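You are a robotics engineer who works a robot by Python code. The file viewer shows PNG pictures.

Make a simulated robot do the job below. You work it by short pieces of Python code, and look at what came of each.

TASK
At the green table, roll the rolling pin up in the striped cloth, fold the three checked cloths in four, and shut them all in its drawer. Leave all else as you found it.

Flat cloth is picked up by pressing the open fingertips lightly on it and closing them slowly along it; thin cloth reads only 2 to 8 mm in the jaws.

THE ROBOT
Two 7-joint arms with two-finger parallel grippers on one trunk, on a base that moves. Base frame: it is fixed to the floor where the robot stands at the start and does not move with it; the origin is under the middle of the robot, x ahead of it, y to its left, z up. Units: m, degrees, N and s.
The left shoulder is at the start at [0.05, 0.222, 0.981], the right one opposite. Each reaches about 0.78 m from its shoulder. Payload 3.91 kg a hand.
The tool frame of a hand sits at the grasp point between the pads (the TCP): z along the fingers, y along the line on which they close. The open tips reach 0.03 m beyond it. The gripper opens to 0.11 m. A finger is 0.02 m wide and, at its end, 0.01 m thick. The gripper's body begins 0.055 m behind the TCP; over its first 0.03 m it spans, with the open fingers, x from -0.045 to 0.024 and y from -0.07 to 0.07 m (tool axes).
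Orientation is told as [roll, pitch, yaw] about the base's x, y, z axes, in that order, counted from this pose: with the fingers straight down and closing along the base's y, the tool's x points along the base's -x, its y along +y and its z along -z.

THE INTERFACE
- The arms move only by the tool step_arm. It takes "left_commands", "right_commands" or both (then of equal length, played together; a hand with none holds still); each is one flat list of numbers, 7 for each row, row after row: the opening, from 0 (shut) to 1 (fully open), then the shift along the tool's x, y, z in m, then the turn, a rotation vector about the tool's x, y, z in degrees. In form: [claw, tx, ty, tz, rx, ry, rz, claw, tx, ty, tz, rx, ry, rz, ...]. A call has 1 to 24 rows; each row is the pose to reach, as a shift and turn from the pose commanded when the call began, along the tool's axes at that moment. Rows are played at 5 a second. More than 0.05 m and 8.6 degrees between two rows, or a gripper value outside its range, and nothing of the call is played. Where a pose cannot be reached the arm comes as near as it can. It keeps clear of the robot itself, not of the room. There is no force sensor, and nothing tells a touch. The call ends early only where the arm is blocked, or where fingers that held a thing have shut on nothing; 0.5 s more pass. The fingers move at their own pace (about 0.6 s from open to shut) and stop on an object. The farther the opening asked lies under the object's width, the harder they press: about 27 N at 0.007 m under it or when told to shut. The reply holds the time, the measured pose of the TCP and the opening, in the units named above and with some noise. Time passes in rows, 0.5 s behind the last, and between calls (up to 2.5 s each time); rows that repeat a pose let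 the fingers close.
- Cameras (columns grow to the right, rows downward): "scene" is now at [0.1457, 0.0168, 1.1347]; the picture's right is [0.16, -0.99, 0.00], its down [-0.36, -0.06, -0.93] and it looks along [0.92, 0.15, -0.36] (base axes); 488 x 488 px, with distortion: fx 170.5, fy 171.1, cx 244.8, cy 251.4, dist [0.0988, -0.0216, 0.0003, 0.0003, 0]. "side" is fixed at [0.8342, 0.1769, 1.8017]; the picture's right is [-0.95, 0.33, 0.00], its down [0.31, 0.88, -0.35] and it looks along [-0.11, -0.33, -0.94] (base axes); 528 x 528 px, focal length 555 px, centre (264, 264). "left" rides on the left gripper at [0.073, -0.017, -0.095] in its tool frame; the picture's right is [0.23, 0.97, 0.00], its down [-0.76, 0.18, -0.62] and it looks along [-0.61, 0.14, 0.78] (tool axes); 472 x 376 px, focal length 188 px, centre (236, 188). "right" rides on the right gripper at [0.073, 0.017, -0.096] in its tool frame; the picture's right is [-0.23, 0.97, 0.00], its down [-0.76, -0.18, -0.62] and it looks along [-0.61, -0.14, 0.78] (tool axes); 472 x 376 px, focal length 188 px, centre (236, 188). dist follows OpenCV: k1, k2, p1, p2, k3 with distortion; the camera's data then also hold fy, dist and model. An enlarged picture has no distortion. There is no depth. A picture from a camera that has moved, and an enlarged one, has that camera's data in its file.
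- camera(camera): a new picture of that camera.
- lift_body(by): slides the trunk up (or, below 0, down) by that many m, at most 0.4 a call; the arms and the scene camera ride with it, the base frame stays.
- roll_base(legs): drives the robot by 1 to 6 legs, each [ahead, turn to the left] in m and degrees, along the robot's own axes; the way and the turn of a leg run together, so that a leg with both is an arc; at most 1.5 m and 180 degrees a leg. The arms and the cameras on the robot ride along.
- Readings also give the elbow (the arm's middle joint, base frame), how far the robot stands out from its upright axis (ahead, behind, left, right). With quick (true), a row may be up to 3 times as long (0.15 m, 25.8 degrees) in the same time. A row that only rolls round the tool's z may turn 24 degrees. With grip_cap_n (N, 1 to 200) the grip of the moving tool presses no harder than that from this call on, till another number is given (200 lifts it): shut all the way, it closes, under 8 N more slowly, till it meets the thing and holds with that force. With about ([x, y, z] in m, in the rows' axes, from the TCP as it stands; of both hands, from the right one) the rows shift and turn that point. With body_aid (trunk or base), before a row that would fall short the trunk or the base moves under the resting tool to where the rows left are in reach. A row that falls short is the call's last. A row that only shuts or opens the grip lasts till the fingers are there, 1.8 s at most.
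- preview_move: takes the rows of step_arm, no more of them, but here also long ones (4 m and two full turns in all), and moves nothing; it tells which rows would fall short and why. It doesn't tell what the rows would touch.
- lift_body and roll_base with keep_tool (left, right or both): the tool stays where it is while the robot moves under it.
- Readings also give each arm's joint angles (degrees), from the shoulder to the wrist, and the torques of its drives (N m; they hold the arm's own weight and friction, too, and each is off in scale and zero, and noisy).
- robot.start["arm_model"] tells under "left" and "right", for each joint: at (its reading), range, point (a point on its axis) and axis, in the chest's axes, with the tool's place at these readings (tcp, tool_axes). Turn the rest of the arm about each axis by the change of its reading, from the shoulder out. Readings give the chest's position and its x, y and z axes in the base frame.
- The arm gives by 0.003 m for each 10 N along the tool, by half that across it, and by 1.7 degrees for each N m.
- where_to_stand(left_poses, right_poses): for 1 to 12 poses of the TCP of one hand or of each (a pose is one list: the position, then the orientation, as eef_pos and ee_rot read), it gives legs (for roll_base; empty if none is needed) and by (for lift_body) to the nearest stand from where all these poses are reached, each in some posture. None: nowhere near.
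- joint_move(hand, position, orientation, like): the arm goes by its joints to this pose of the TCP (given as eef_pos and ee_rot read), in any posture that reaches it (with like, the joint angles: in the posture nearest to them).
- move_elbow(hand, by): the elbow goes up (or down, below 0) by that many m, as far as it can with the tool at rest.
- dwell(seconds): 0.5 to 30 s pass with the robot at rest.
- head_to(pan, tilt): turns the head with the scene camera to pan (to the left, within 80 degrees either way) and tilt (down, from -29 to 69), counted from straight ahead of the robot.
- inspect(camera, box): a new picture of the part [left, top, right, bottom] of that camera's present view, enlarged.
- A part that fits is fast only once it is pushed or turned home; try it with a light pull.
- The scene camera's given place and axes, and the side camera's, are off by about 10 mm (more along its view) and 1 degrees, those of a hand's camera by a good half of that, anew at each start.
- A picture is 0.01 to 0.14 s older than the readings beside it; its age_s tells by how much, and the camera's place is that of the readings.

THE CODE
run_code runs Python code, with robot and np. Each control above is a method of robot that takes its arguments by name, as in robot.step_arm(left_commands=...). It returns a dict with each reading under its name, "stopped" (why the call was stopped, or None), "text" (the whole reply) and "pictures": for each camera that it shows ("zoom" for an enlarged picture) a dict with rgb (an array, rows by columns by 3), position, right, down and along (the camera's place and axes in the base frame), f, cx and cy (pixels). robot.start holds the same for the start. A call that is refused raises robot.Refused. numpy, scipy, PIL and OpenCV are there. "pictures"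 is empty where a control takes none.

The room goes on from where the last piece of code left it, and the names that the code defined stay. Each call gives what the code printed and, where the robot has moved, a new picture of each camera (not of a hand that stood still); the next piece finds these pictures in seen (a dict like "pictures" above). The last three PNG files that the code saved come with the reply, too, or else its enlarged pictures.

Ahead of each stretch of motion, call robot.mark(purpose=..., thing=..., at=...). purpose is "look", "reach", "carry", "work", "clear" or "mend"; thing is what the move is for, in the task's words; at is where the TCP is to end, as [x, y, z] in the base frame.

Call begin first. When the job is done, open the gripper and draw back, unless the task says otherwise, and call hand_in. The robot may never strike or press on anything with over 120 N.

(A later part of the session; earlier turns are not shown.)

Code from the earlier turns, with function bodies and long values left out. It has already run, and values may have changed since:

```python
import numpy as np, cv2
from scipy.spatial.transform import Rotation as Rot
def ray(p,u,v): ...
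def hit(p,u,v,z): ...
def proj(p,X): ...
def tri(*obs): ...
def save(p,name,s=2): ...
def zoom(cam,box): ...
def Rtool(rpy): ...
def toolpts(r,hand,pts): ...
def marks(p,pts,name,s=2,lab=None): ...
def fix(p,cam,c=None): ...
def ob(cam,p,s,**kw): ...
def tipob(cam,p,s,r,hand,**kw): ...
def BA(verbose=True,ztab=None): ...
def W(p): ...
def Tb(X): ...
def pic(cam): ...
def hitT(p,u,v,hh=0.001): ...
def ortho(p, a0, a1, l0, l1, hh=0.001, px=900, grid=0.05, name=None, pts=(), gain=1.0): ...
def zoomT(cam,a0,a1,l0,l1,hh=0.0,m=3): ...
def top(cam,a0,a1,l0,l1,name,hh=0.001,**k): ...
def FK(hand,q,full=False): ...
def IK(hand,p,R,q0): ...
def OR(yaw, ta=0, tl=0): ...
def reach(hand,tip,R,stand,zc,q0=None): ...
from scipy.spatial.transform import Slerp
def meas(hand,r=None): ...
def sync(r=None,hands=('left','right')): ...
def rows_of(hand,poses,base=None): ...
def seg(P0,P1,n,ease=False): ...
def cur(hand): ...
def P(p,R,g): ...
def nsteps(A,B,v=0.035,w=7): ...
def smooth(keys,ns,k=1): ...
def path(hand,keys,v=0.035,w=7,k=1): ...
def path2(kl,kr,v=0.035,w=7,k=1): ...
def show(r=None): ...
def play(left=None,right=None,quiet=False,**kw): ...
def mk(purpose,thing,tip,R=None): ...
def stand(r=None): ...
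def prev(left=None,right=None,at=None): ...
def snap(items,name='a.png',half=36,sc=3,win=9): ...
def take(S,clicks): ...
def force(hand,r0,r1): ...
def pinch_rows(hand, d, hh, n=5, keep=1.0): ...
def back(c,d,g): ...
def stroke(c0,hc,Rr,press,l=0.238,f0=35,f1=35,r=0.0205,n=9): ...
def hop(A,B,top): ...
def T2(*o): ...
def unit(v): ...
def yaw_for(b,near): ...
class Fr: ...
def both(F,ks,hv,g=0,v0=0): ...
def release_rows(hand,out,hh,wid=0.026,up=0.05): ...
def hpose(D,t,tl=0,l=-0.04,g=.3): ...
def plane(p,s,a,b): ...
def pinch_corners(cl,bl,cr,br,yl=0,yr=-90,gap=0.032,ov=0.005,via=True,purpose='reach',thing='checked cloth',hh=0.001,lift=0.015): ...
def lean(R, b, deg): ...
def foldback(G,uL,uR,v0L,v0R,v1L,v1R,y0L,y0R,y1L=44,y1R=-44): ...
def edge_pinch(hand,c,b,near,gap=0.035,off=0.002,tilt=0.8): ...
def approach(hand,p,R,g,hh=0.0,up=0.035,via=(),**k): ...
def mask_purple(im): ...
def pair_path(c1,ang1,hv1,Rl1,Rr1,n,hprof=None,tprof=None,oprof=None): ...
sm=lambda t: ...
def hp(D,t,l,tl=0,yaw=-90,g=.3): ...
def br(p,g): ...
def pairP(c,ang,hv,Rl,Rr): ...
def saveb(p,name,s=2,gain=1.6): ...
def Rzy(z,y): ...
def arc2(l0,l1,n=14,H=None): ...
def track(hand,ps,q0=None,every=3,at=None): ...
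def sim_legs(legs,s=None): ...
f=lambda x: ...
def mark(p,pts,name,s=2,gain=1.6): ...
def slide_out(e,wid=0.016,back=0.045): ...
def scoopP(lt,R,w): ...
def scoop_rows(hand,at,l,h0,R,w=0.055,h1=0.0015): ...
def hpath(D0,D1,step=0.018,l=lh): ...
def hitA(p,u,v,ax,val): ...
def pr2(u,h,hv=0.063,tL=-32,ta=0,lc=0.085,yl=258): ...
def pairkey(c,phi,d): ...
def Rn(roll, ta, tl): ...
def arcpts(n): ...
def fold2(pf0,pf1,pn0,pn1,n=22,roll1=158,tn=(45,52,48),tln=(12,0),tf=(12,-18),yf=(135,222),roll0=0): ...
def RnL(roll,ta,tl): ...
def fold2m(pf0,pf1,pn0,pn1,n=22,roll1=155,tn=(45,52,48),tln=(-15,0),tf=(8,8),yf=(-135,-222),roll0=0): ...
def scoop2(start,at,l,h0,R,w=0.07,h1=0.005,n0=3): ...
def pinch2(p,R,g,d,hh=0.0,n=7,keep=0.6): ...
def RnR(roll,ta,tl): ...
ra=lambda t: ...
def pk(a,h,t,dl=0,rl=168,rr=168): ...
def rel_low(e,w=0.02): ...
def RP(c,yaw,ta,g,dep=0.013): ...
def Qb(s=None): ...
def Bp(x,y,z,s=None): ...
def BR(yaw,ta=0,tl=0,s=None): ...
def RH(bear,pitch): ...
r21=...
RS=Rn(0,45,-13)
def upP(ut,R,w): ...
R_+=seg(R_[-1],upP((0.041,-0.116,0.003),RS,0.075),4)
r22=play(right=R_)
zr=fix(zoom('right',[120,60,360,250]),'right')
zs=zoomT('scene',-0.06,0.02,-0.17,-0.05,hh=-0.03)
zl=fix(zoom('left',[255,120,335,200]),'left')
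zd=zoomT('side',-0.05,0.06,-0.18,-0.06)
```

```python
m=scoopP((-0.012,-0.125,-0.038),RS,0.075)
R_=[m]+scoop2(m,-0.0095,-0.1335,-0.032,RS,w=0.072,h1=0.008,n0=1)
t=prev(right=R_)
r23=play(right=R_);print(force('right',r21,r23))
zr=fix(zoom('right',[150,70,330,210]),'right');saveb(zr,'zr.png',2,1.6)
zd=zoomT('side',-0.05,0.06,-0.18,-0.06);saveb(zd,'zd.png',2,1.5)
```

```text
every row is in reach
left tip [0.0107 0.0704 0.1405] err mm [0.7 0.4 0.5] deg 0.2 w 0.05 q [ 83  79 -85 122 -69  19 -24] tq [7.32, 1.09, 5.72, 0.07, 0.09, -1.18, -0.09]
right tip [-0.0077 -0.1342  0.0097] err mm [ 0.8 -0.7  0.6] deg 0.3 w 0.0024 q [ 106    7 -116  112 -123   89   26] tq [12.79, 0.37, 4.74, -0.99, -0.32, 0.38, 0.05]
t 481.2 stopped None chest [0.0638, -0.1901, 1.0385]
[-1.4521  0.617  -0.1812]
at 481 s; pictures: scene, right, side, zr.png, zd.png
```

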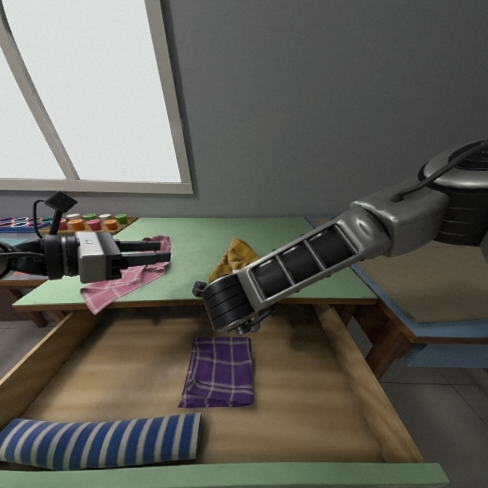

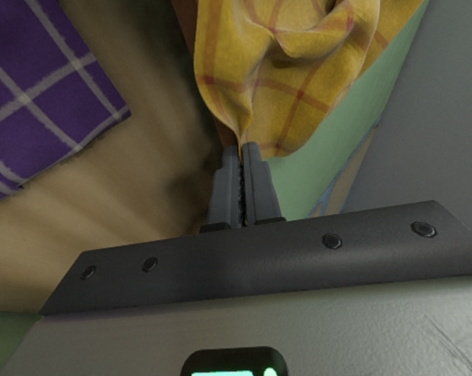

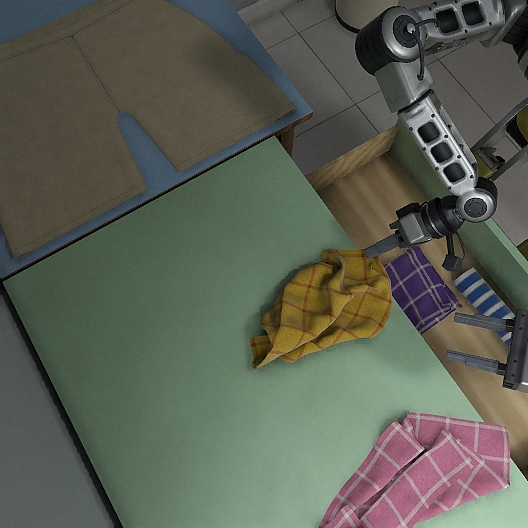

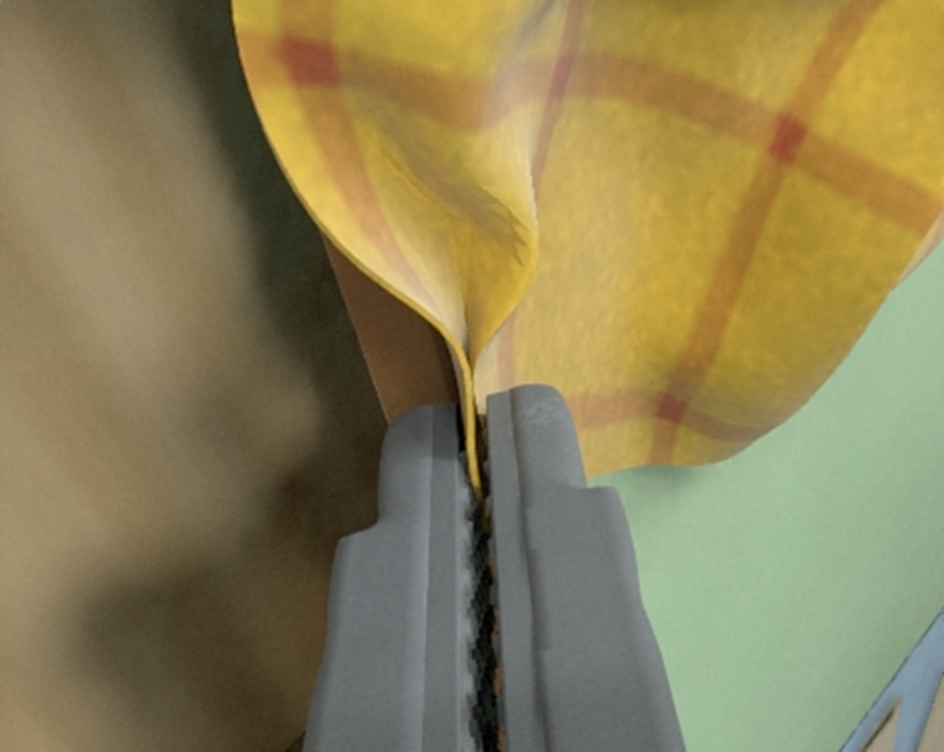

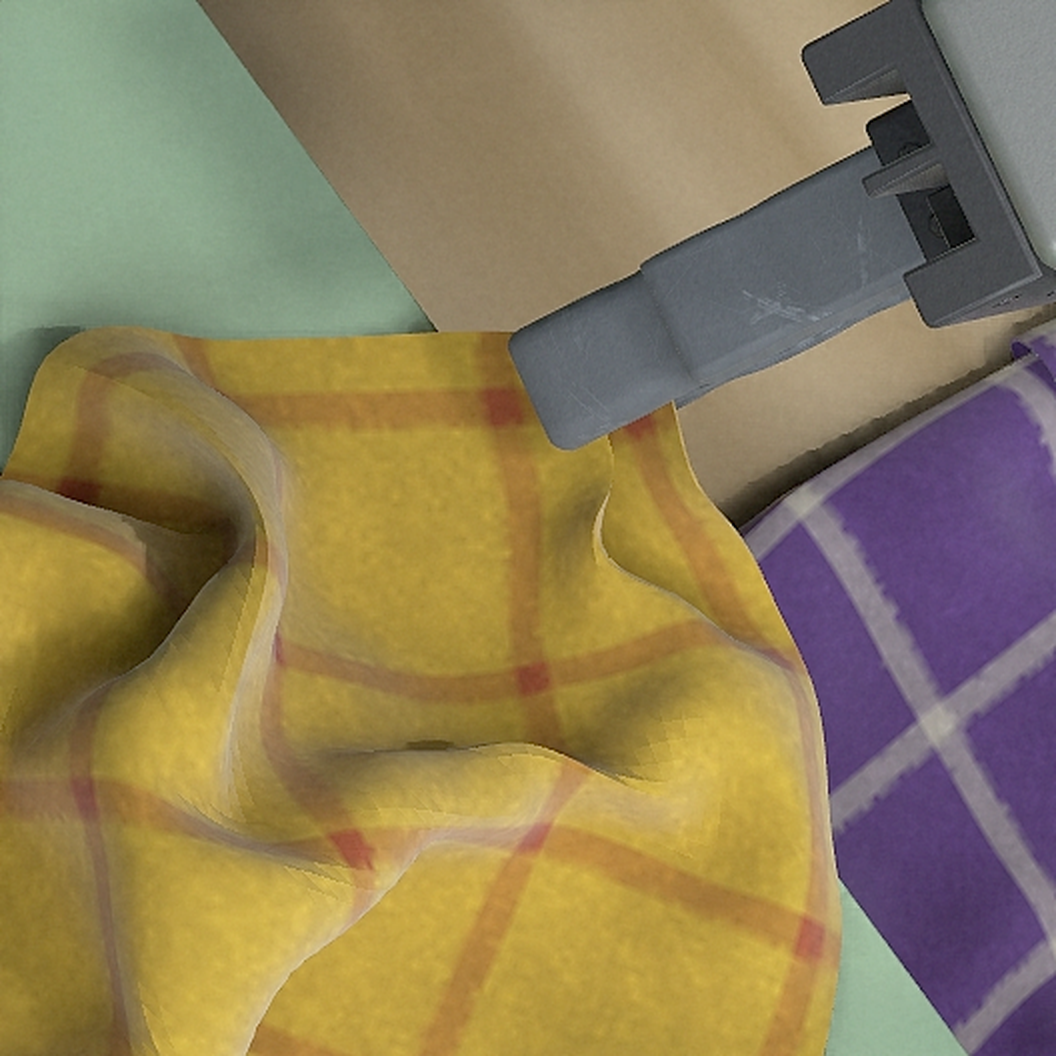

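```python
def Rz(d): return Rot.from_euler('z',d,degrees=True).as_matrix()
R_=path('right',[P((0.015,-0.135,0.09),Rz(15)@Rn(0,45,-10),0),P((0.05,-0.14,0.25),Rz(50)@Rn(0,46,-5),0),P((0.07,-0.15,0.385),Rz(80)@Rn(0,48,0),0)],v=0.03)
print(len(R_));track('right',R_,every=4);t=prev(right=R_)
if 'every row' in t:
    mk('work','yellow checked cloth',R_[-1][0],R_[-1][1])
    r24=play(right=R_)
    ps=pic('scene');zs=fix(zoom('scene',[150,40,410,300]),'scene');saveb(zs,'zs.png',2,1.6)
    pl=pic('left');saveb(pl,'l.png',2,1.3)
```

```text
14
0 [ 109.   11. -114.  115. -123.   85.   20.] 0.0 elbow [-0.141 -0.363  0.31 ] wrist [-0.156 -0.102  0.188]
4 [ 120.   30. -106.  117. -114.   65.  -16.] 0.0 elbow [-0.187 -0.455  0.347] wrist [-0.125 -0.178  0.297]
8 [119.  38. -93. 100. -82.  58. -71.] 0.0 elbow [-0.207 -0.493  0.339] wrist [-0.067 -0.249  0.402]
12 [ 116.   27.  -76.   61.  -56.   82. -118.] 0.0 elbow [-0.179 -0.441  0.346] wrist [ 0.018 -0.303  0.507]
13 [ 118.   19.  -74.   43.  -53.   91. -129.] 0.0 elbow [-0.172 -0.403  0.361] wrist [ 0.042 -0.311  0.532]
every row is in reach
left tip [0.0108 0.0704 0.1404] err mm [0.8 0.4 0.4] deg 0.3 w 0.05 q [ 83  79 -85 122 -69  18 -24] tq [6.98, 0.94, 5.79, 0.03, 0.16, -1.12, -0.11]
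right tip [ 0.0695 -0.1494  0.3855] err mm [-0.5  0.6  0.5] deg 0.3 w 0.0024 q [ 119   20  -76   43  -51   91 -130] tq [14.77, -0.37, 3.68, -0.24, 0.48, -0.7, 0.11]
t 484.5 stopped None chest [0.0639, -0.1903, 1.0396]
at 485 s; pictures: scene, right, side, zs.png, l.png
```

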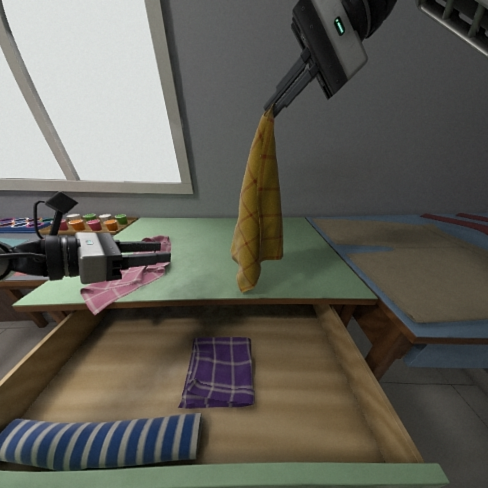

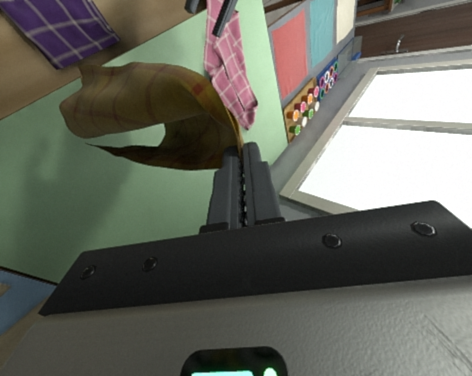

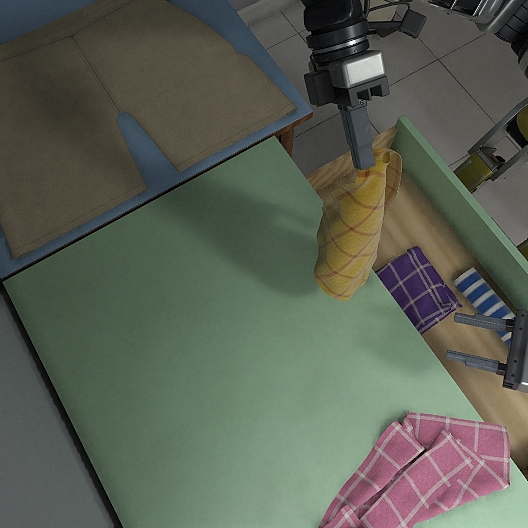

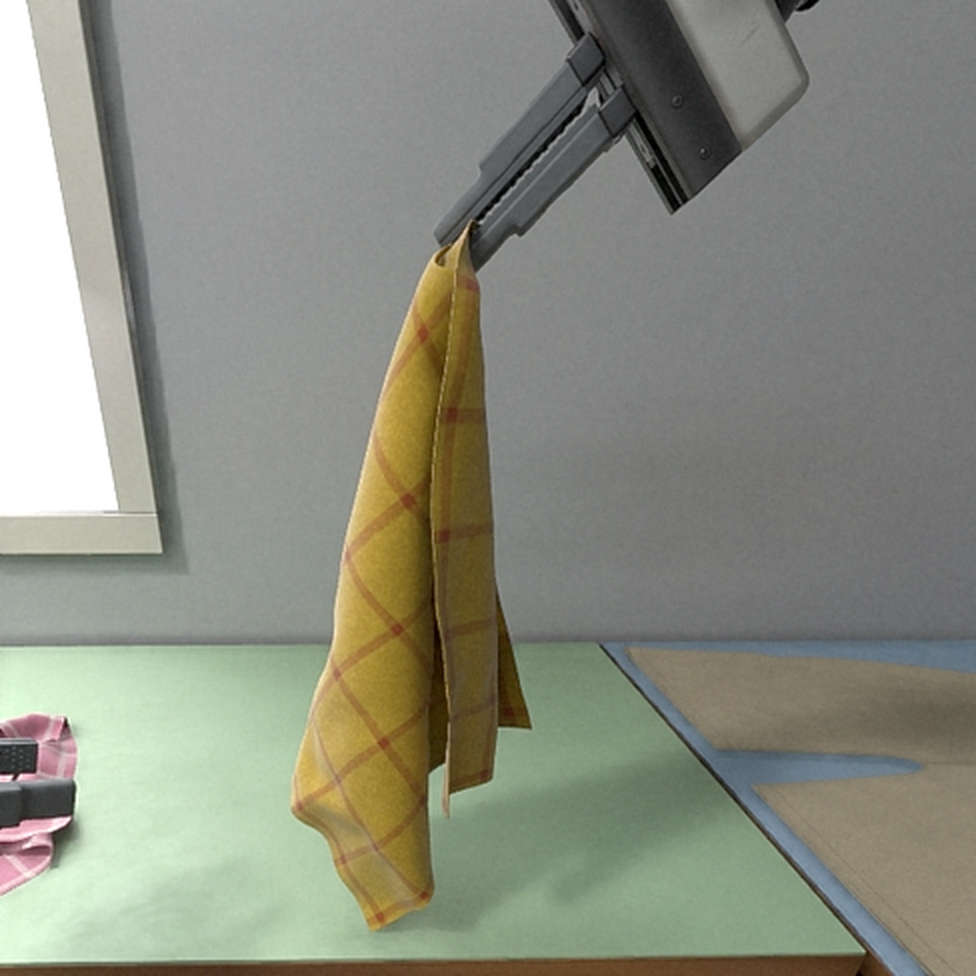

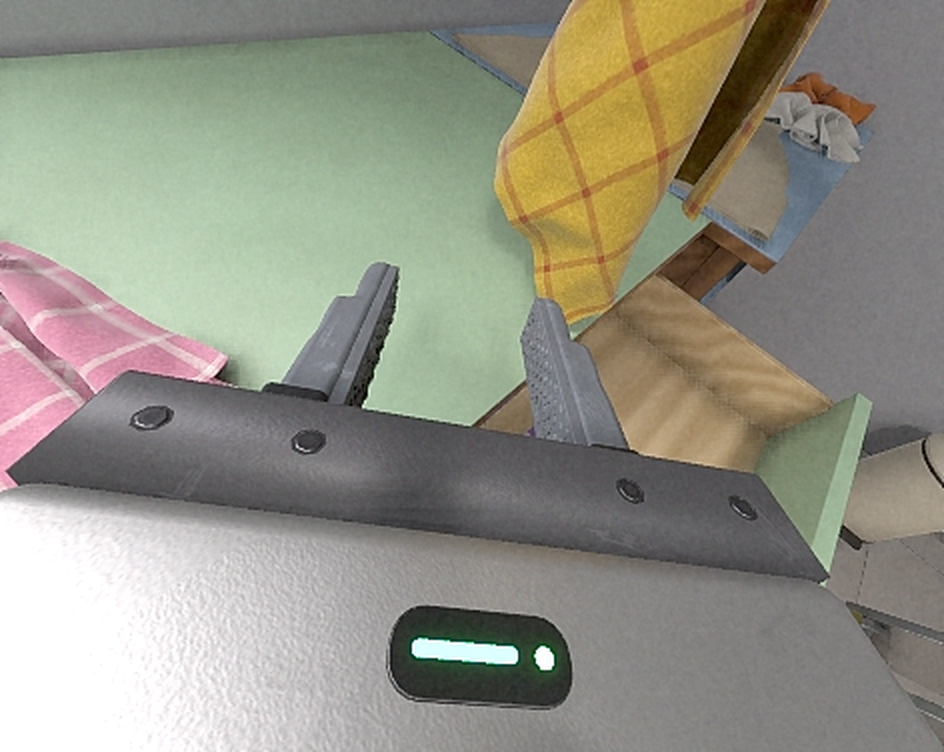

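```python
zs=fix(zoom('scene',[225,205,305,285]),'scene');saveb(zs,'zs.png',2,1.8)
zl=fix(zoom('left',[300,20,420,120]),'left');saveb(zl,'zl.png',2,1.3)
zr=fix(zoom('right',[40,40,200,170]),'right');saveb(zr,'zr.png',2,1.8)
```

```text
at 490 s; pictures: zs.png, zl.png, zr.png
```

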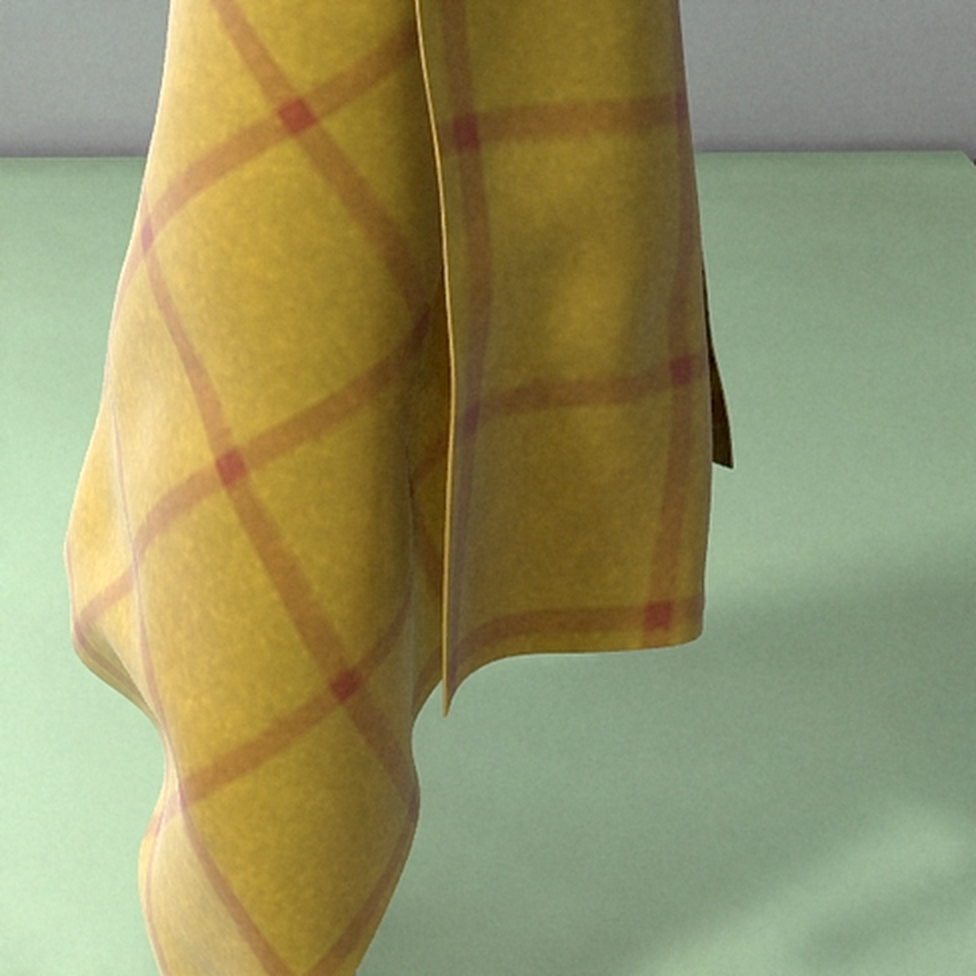

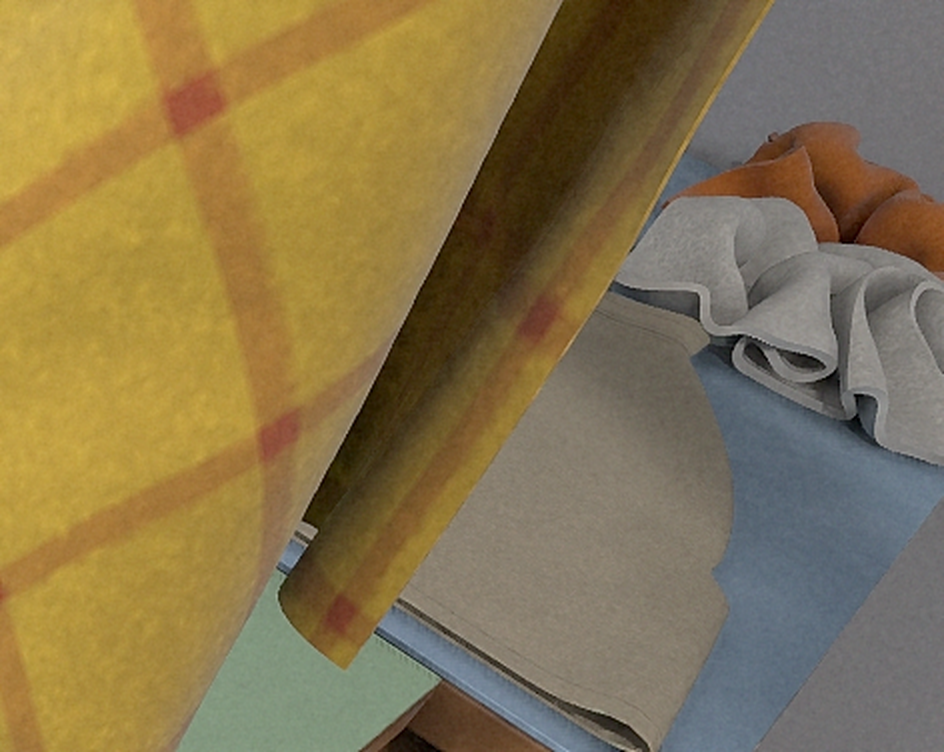

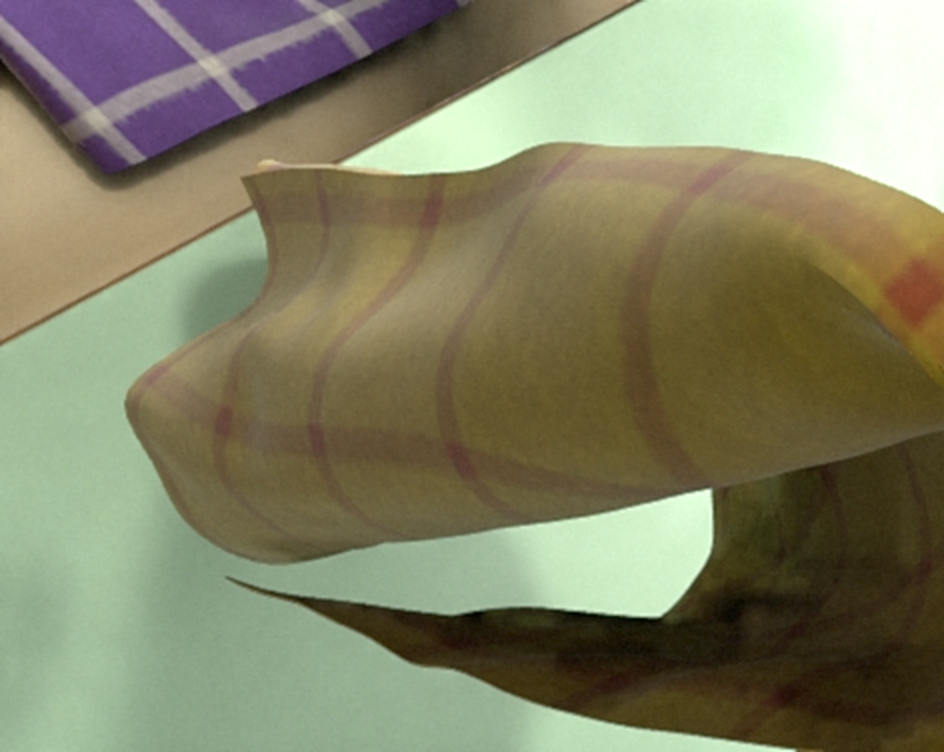

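```python
c,e=T2((zs,2,446,716),(zl,2,346,669));print('corner',c,e,T2((zs,2,446,716),(zr,2,242,177)))
print('x0',T2((zs,2,457,668),(zl,2,341,613)),'x1',T2((zs,2,468,415),(zl,2,540,318)),'x(2nd col)',T2((zs,2,657,614),(zr,2,152,379)),'bend',T2((zs,2,490,660),(zr,2,260,298)))
print('body',T2((zs,2,231,466),(zl,2,193,103)),T2((zs,2,344,686),(zl,2,280,434)))
for n,(u,v) in dict(a=(242,177),b=(270,240),c=(260,298),d=(200,338),e=(128,400)).items(): print(n,hitT(zr,u/2,v/2,c[2]))
```

```text
corner [-0.0083 -0.1469  0.1159] [0.0007, 0.0007] (array([-0.0098, -0.1446,  0.1187]), [0.0023, 0.0023])
x0 (array([-0.001 , -0.1494,  0.122 ]), [0.0003, 0.0003]) x1 (array([ 0.0018, -0.149 ,  0.173 ]), [0.0007, 0.0007]) x(2nd col) (array([ 0.0136, -0.1889,  0.1247]), [0.0002, 0.0002]) bend (array([ 0.0112, -0.1572,  0.1159]), [0.0001, 0.0001])
body (array([ 0.0451, -0.1081,  0.1648]), [0.0214, 0.0214]) (array([ 0.0134, -0.1314,  0.1307]), [0.0184, 0.0184])
a [-0.0092 -0.1417  0.1159]
b [ 0.0029 -0.1463  0.1159]
c [ 0.0112 -0.1571  0.1159]
d [ 0.0122 -0.1737  0.1159]
e [ 0.0154 -0.1949  0.1159]
at 490 s; pictures: none, as the robot has not moved
```

```python
print(T2((zs,2,293,117),(zl,2,193,103)),T2((zs,2,425,315),(zl,2,280,434)),T2((zs,2,231,466),(zl,2,0,592)))
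c2=np.array([0.013,-0.163,0.128]);Rg=RH(-42,14)
L=path('left',[P((-0.03,-0.03,0.14),RH(-46,16),0.36),P(c2-Rg[:,2]*0.055,Rg,0.33)],v=0.035)
track('left',L+[P(c2,Rg,0.3)],every=2);t=prev(L)
```

```text
(array([ 0.0633, -0.1191,  0.1931]), [0.0125, 0.0125]) (array([ 0.0312, -0.1408,  0.1605]), [0.0176, 0.0176]) (array([ 0.05  , -0.1044,  0.1239]), [0.0125, 0.0125])
0 [ 83.  78. -86. 127. -92.  16.  -1.] 0.0 elbow [-0.342  0.407  0.213] wrist [-0.138  0.203  0.206]
2 [  70.   71.  -73.  135. -133.   25.   39.] 0.0 elbow [-0.314  0.395  0.188] wrist [-0.164  0.149  0.203]
4 [  64.   57.  -68.  138. -152.   41.   54.] 0.0 elbow [-0.261  0.36   0.151] wrist [-0.18   0.087  0.199]
6 [  63.   39.  -69.  135. -163.   56.   59.] 0.0 elbow [-0.205  0.293  0.116] wrist [-0.185  0.016  0.195]
7 [  53.   27.  -61.  123. -163.   55.   45.] 0.0 elbow [-0.199  0.239  0.066] wrist [-0.146 -0.02   0.181]
every row is in reach
at 490 s; pictures: scene, side
```

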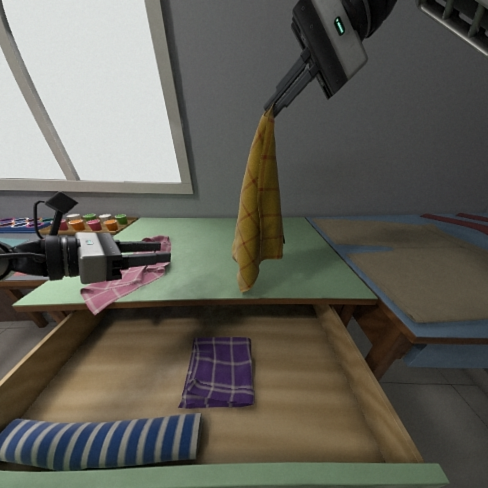

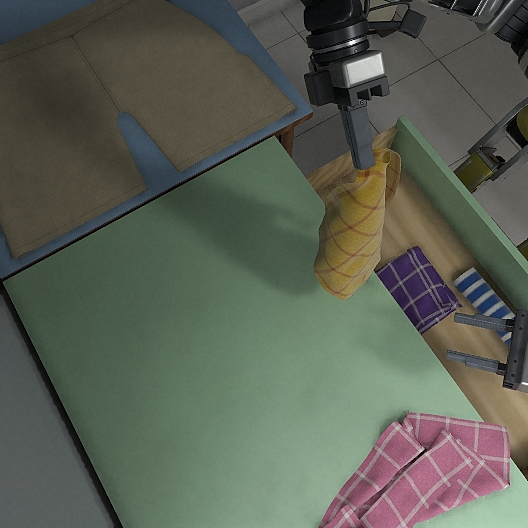

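```python
mk('reach','yellow checked cloth',c2,Rg)
L=path('left',[P((-0.03,-0.04,0.14),RH(-46,16),0.36),P(c2-Rg[:,2]*0.045,Rg,0.3)],v=0.03)
r25=play(L);print(Tb(r25['left_elbow']))
zl=fix(zoom('left',[140,40,340,200]),'left');saveb(zl,'zl.png',2,1.4)
zr=fix(zoom('right',[20,10,200,154]),'right');saveb(zr,'zr.png',2,1.8)
zs=fix(zoom('scene',[215,205,305,295]),'scene');saveb(zs,'zs.png',2,1.8)
```

```text
left tip [-0.0188 -0.1334  0.1394] err mm [0.6 0.4 0.6] deg 0.2 w 0.033 q [  66   38  -72  133 -164   55   61] tq [9.57, -0.37, 5.19, 1.25, -0.59, -0.73, -0.12]
right tip [ 0.0702 -0.1494  0.3853] err mm [0.2 0.6 0.3] deg 0.2 w 0.0024 q [ 119   19  -76   43  -51   91 -130] tq [14.57, -0.07, 3.78, -0.26, 0.49, -0.68, 0.11]
t 492.0 stopped None chest [0.0639, -0.19, 1.039]
[-0.1987  0.2899  0.125 ]
at 492 s; pictures: scene, left, side, zl.png, zr.png, zs.png
```

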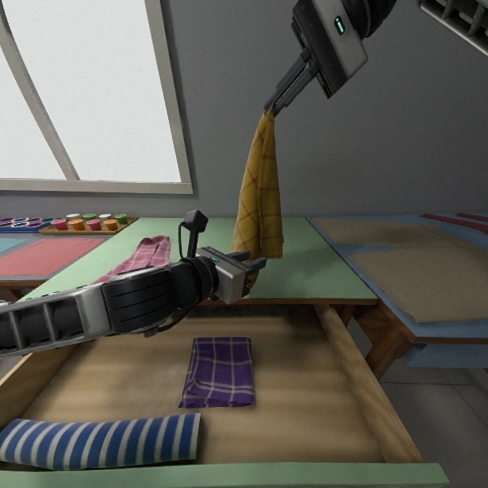

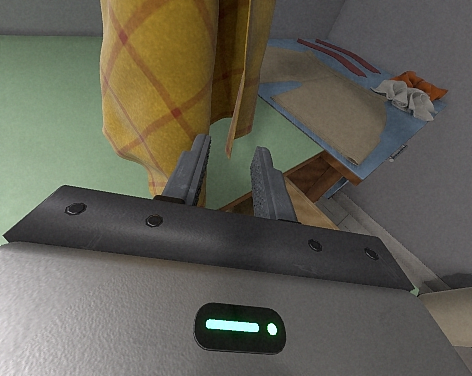

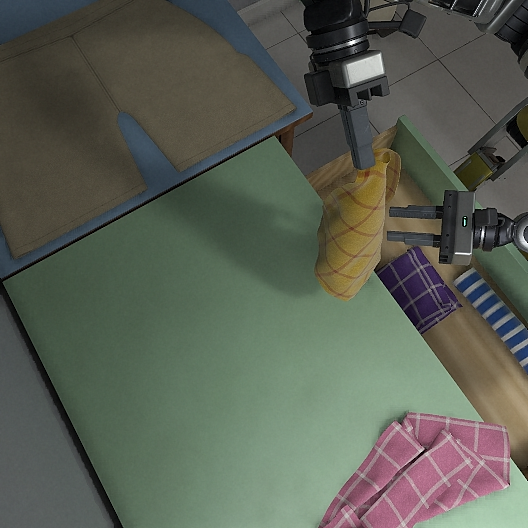

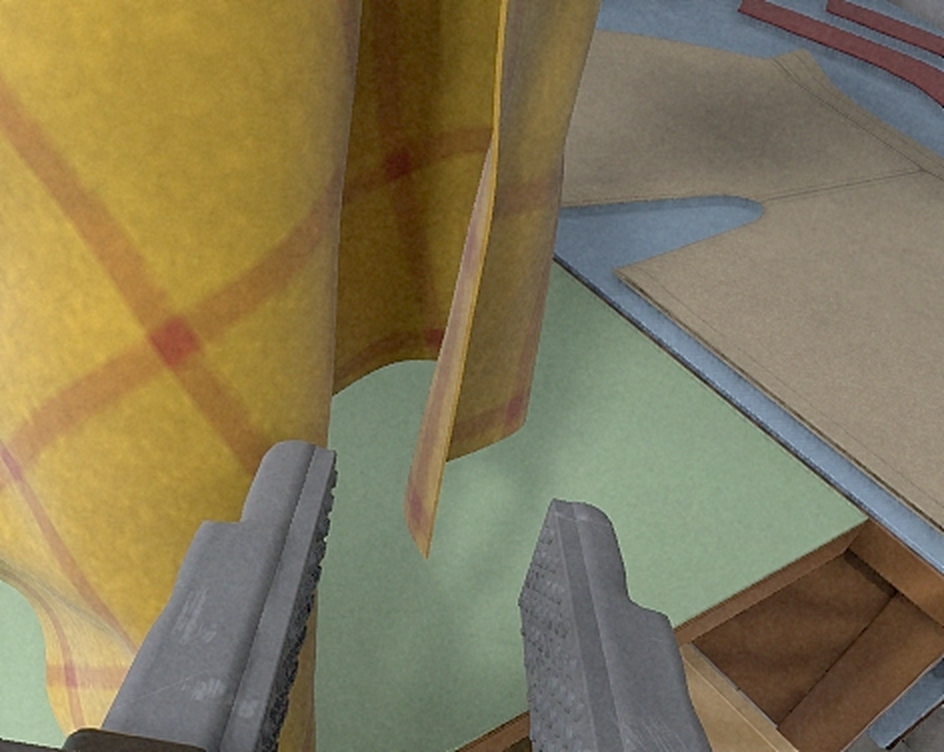

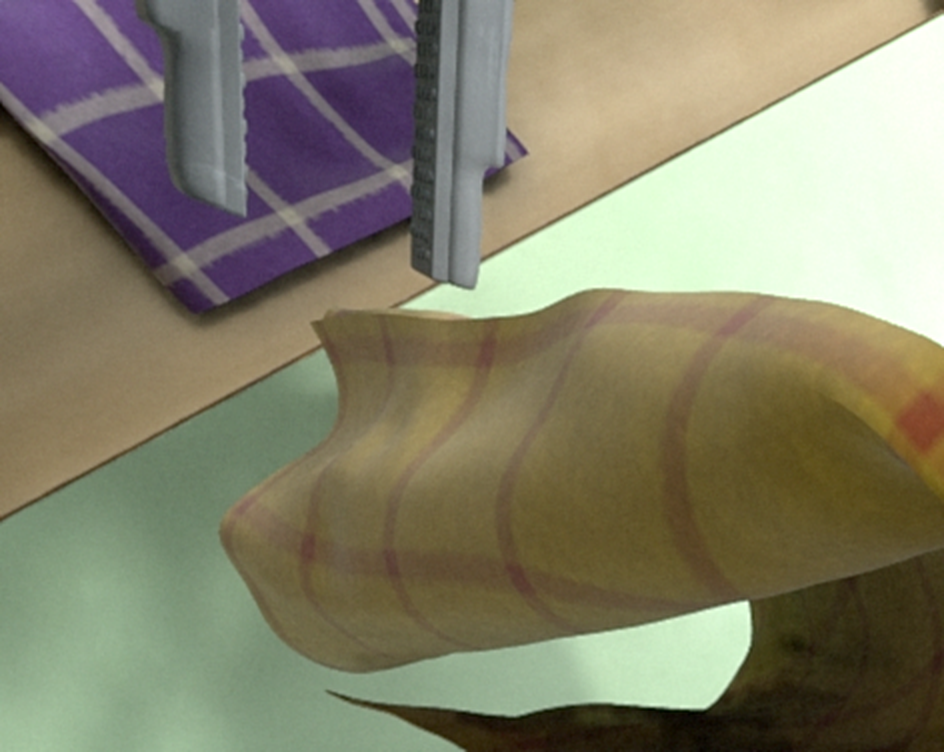

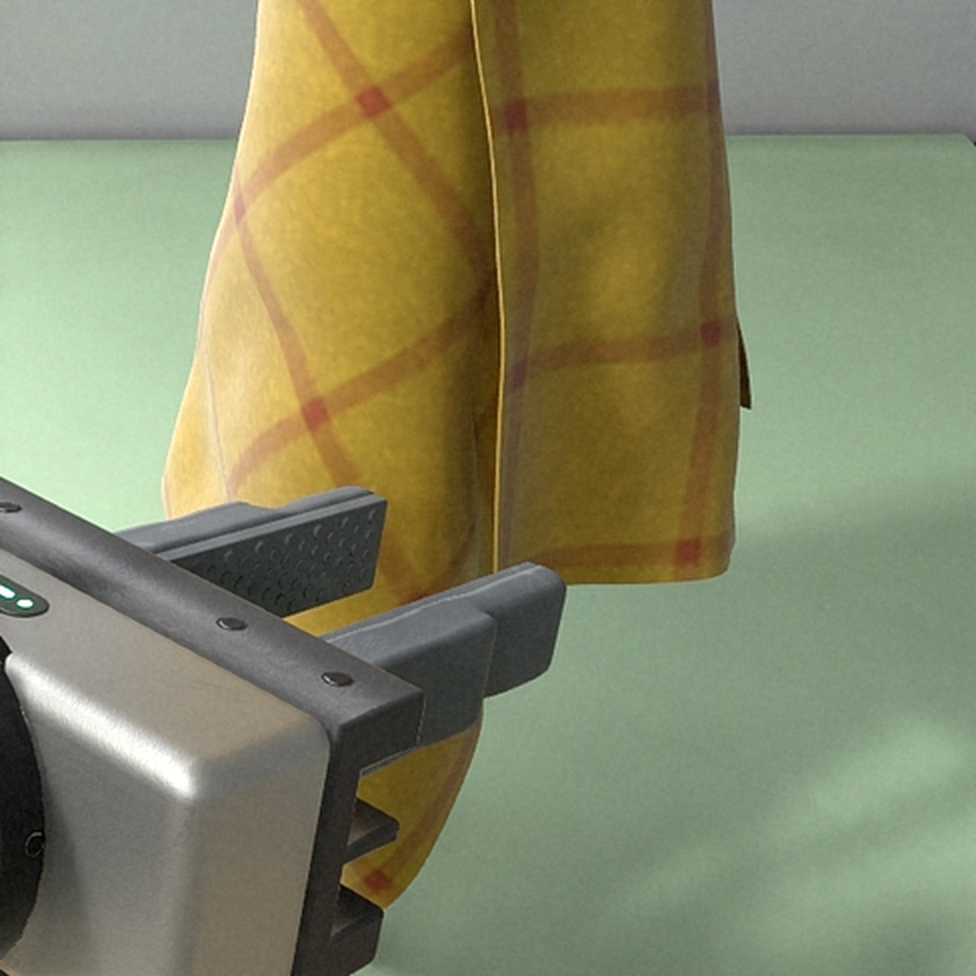

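```python
print(T2((zl,2,427,558),(zr,2,311,322)))
c2=np.array([0.0135,-0.1635,0.125])
L=seg(cur('left'),P(c2,Rg,0.3),3,True)+[P(c2,Rg,0.12),P(c2,Rg,0),P(c2,Rg,0)]
r26=play(L)
zl=fix(zoom('left',[140,40,340,200]),'left');saveb(zl,'zl.png',2,1.4)
zs=fix(zoom('scene',[215,205,305,295]),'scene');saveb(zs,'zs.png',2,1.8)
```

```text
(array([-0.0094, -0.1447,  0.1186]), [0.0008, 0.0008])
left tip [ 0.014  -0.1636  0.1252] err mm [ 0.5 -0.1  0.2] deg 0.2 w 0.0017 q [  56   28  -64  123 -164   54   49] tq [10.49, -0.98, 4.89, 1.85, -0.54, -0.88, -0.09]
right tip [ 0.0704 -0.1498  0.3849] err mm [ 0.4  0.2 -0.1] deg 0.2 w 0.0024 q [ 119   20  -76   43  -51   91 -130] tq [15.22, -0.53, 3.78, -0.5, 0.52, -0.59, 0.08]
t 494.3 stopped None chest [0.0639, -0.1901, 1.0391]
at 495 s; pictures: scene, left, side, zl.png, zs.png
```

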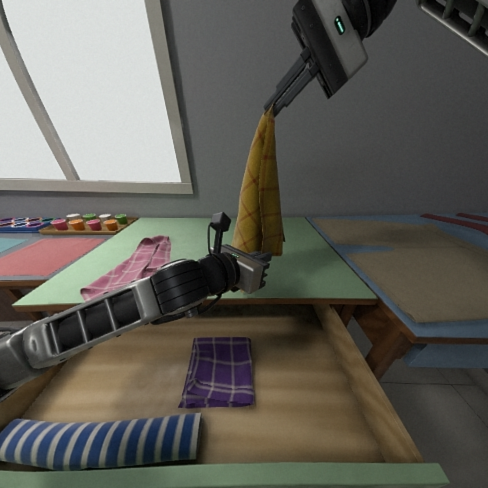

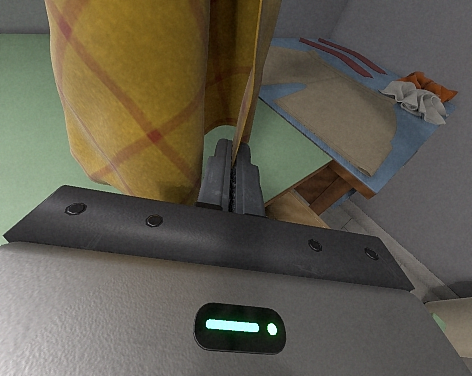

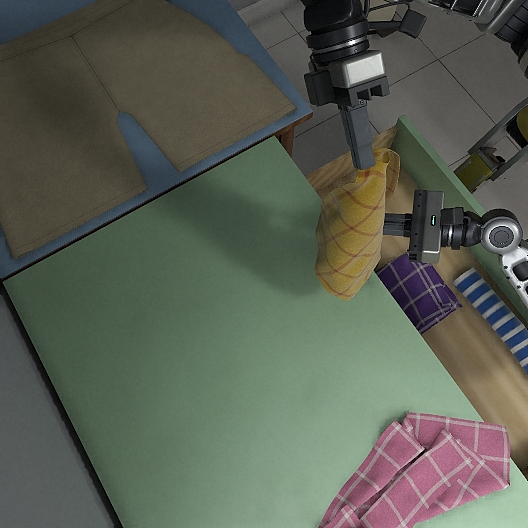

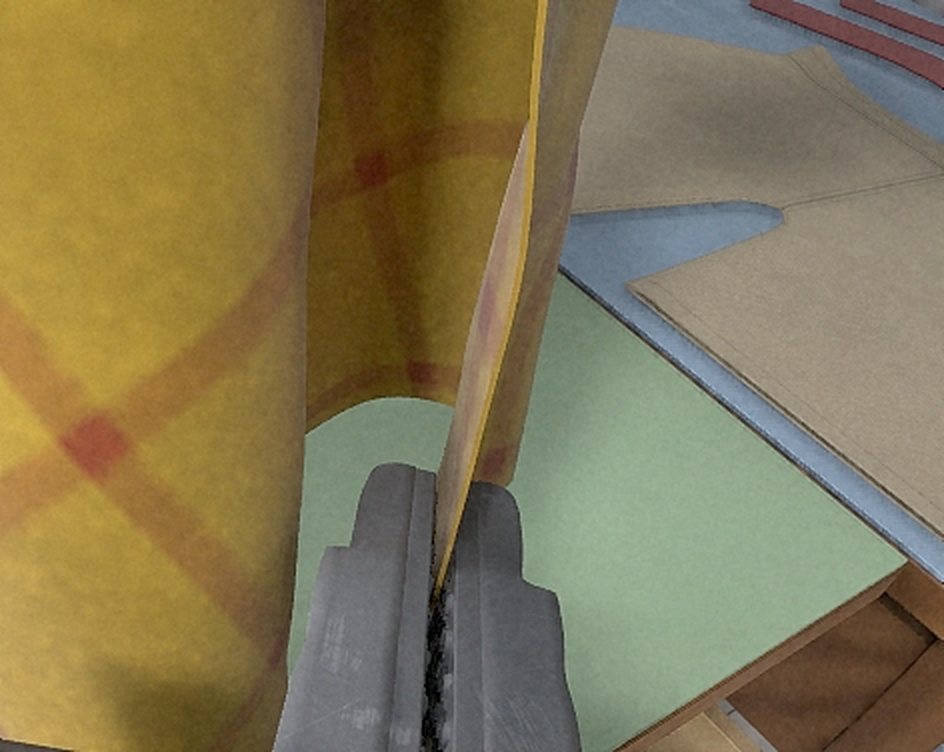

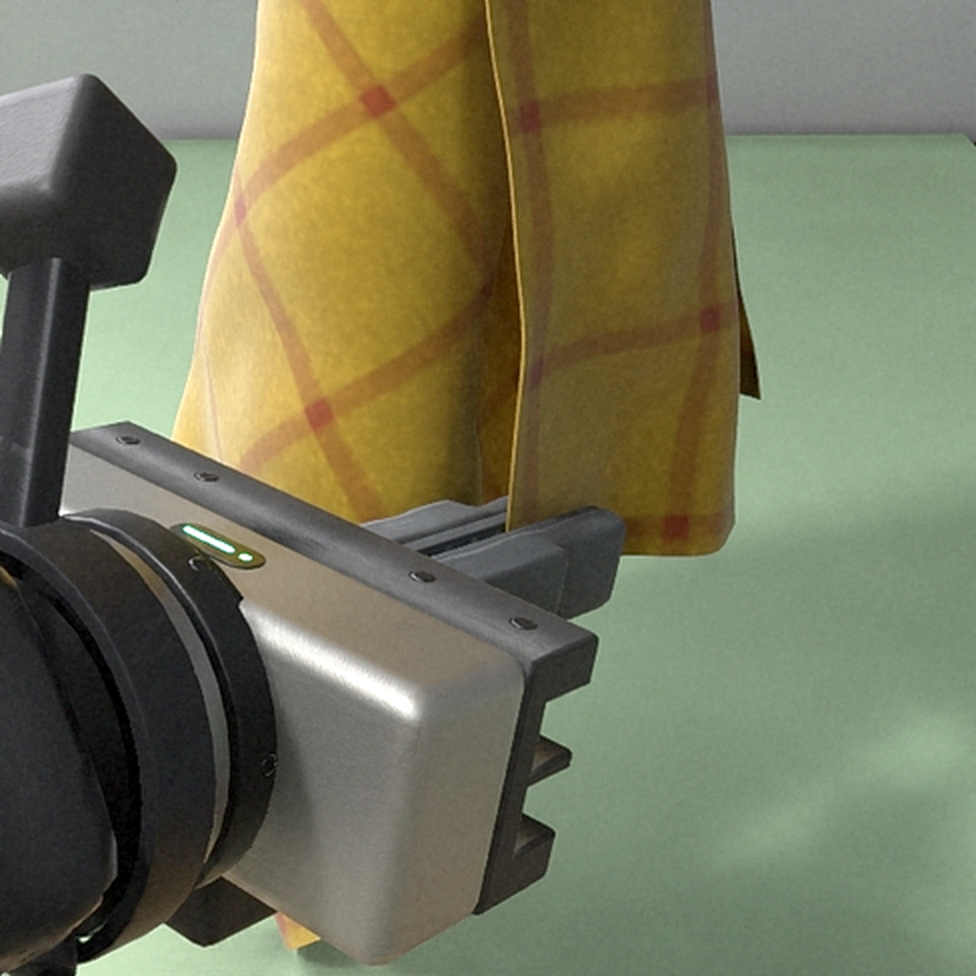

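```python
def spread(c1,d1,RL1,RR1,n,dmid=None,lead=1.0):
    pl,RL0,_=cur('left');pr,RR0,_=cur('right');v0=pl-pr;d0=np.linalg.norm(v0);u0=v0/d0;u1=np.array([0,1.,0]);c0=(pl+pr)/2
    ax=np.cross(u0,u1);ang=np.arctan2(np.linalg.norm(ax),u0@u1);ax=unit(ax)
    sl=Slerp([0,1],Rot.from_matrix([RL0,RL1]));sr=Slerp([0,1],Rot.from_matrix([RR0,RR1]));L=[];R_=[]
    for i in range(1,n+1):
        t=i/n;t=0.6*t+0.4*(1-np.cos(np.pi*t))/2
        u=Rot.from_rotvec(ax*ang*t).apply(u0);d=d0+(d1-d0)*t-(dmid or 0.015)*np.sin(np.pi*t);c=c0+(np.array(c1)-c0)*t
        L.append(P(c+u*d/2,sl(t).as_matrix(),0));R_.append(P(c-u*d/2,sr(t).as_matrix(),0))
    return L,R_
L,R_=spread((-0.04,-0.14,0.305),0.262,RnL(0,15,4),Rn(0,15,18),17)
track('left',L,every=4);track('right',R_,every=4);t=prev(L,R_)
if 'every row' in t:
    mk('work','yellow checked cloth',R_[-1][0],R_[-1][1])
    r27=play(L,R_);print(force('left',r26,r27))
    ps=pic('scene');zs=fix(zoom('scene',[130,70,400,340]),'scene');saveb(zs,'zs.png',2,1.6)
```

```text
0 [  59.   30.  -64.  124. -158.   56.   46.] 0.0 elbow [-0.192  0.255  0.092] wrist [-0.144 -0.012  0.191]
4 [  75.   38.  -63.  125. -126.   65.   29.] 0.0 elbow [-0.186  0.29   0.165] wrist [-0.137  0.025  0.268]
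8 [ 91.  37. -61. 115. -98.  85.   7.] 0.0 elbow [-0.176  0.285  0.237] wrist [-0.121  0.036  0.371]
12 [106.  28. -62.  98. -86. 108. -10.] 0.0 elbow [-0.167  0.246  0.305] wrist [-0.105  0.012  0.462]
16 [124.  22. -78.  83. -76. 114. -25.] 0.0 elbow [-0.191  0.213  0.383] wrist [-0.097 -0.024  0.517]
0 [ 119.   21.  -77.   46.  -51.   90. -126.] 0.0 elbow [-0.177 -0.414  0.365] wrist [ 0.035 -0.316  0.535]
4 [ 123.   30.  -80.   59.  -53.   89. -106.] 0.0 elbow [-0.2   -0.457  0.369] wrist [-0.003 -0.34   0.544]
8 [128.  39. -86.  72. -55.  90. -81.] 0.0 elbow [-0.231 -0.496  0.371] wrist [-0.045 -0.355  0.542]
12 [132.  45. -91.  84. -57.  92. -58.] 0.0 elbow [-0.254 -0.519  0.371] wrist [-0.077 -0.352  0.526]
16 [134.  47. -94.  92. -57.  93. -41.] 0.0 elbow [-0.265 -0.528  0.371] wrist [-0.094 -0.339  0.507]
every row is in reach
left tip [-0.0395 -0.0088  0.3055] err mm [0.5 0.2 0.5] deg 0.3 w 0.0017 q [126  22 -82  83 -73 112 -25] tq [9.96, 0.79, 4.19, -1.66, -0.28, -0.25, -0.06]
right tip [-0.0394 -0.2717  0.3052] err mm [ 0.6 -0.7  0.2] deg 0.2 w 0.0024 q [136  47 -97  92 -56  92 -42] tq [10.38, -3.54, 4.84, -2.86, 0.1, -0.43, 0.09]
t 500.5 stopped None chest [0.0638, -0.19, 1.0388]
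[-6.0303 -3.4982 -1.2037]
at 501 s; pictures: scene, right, left, side, zs.png
```

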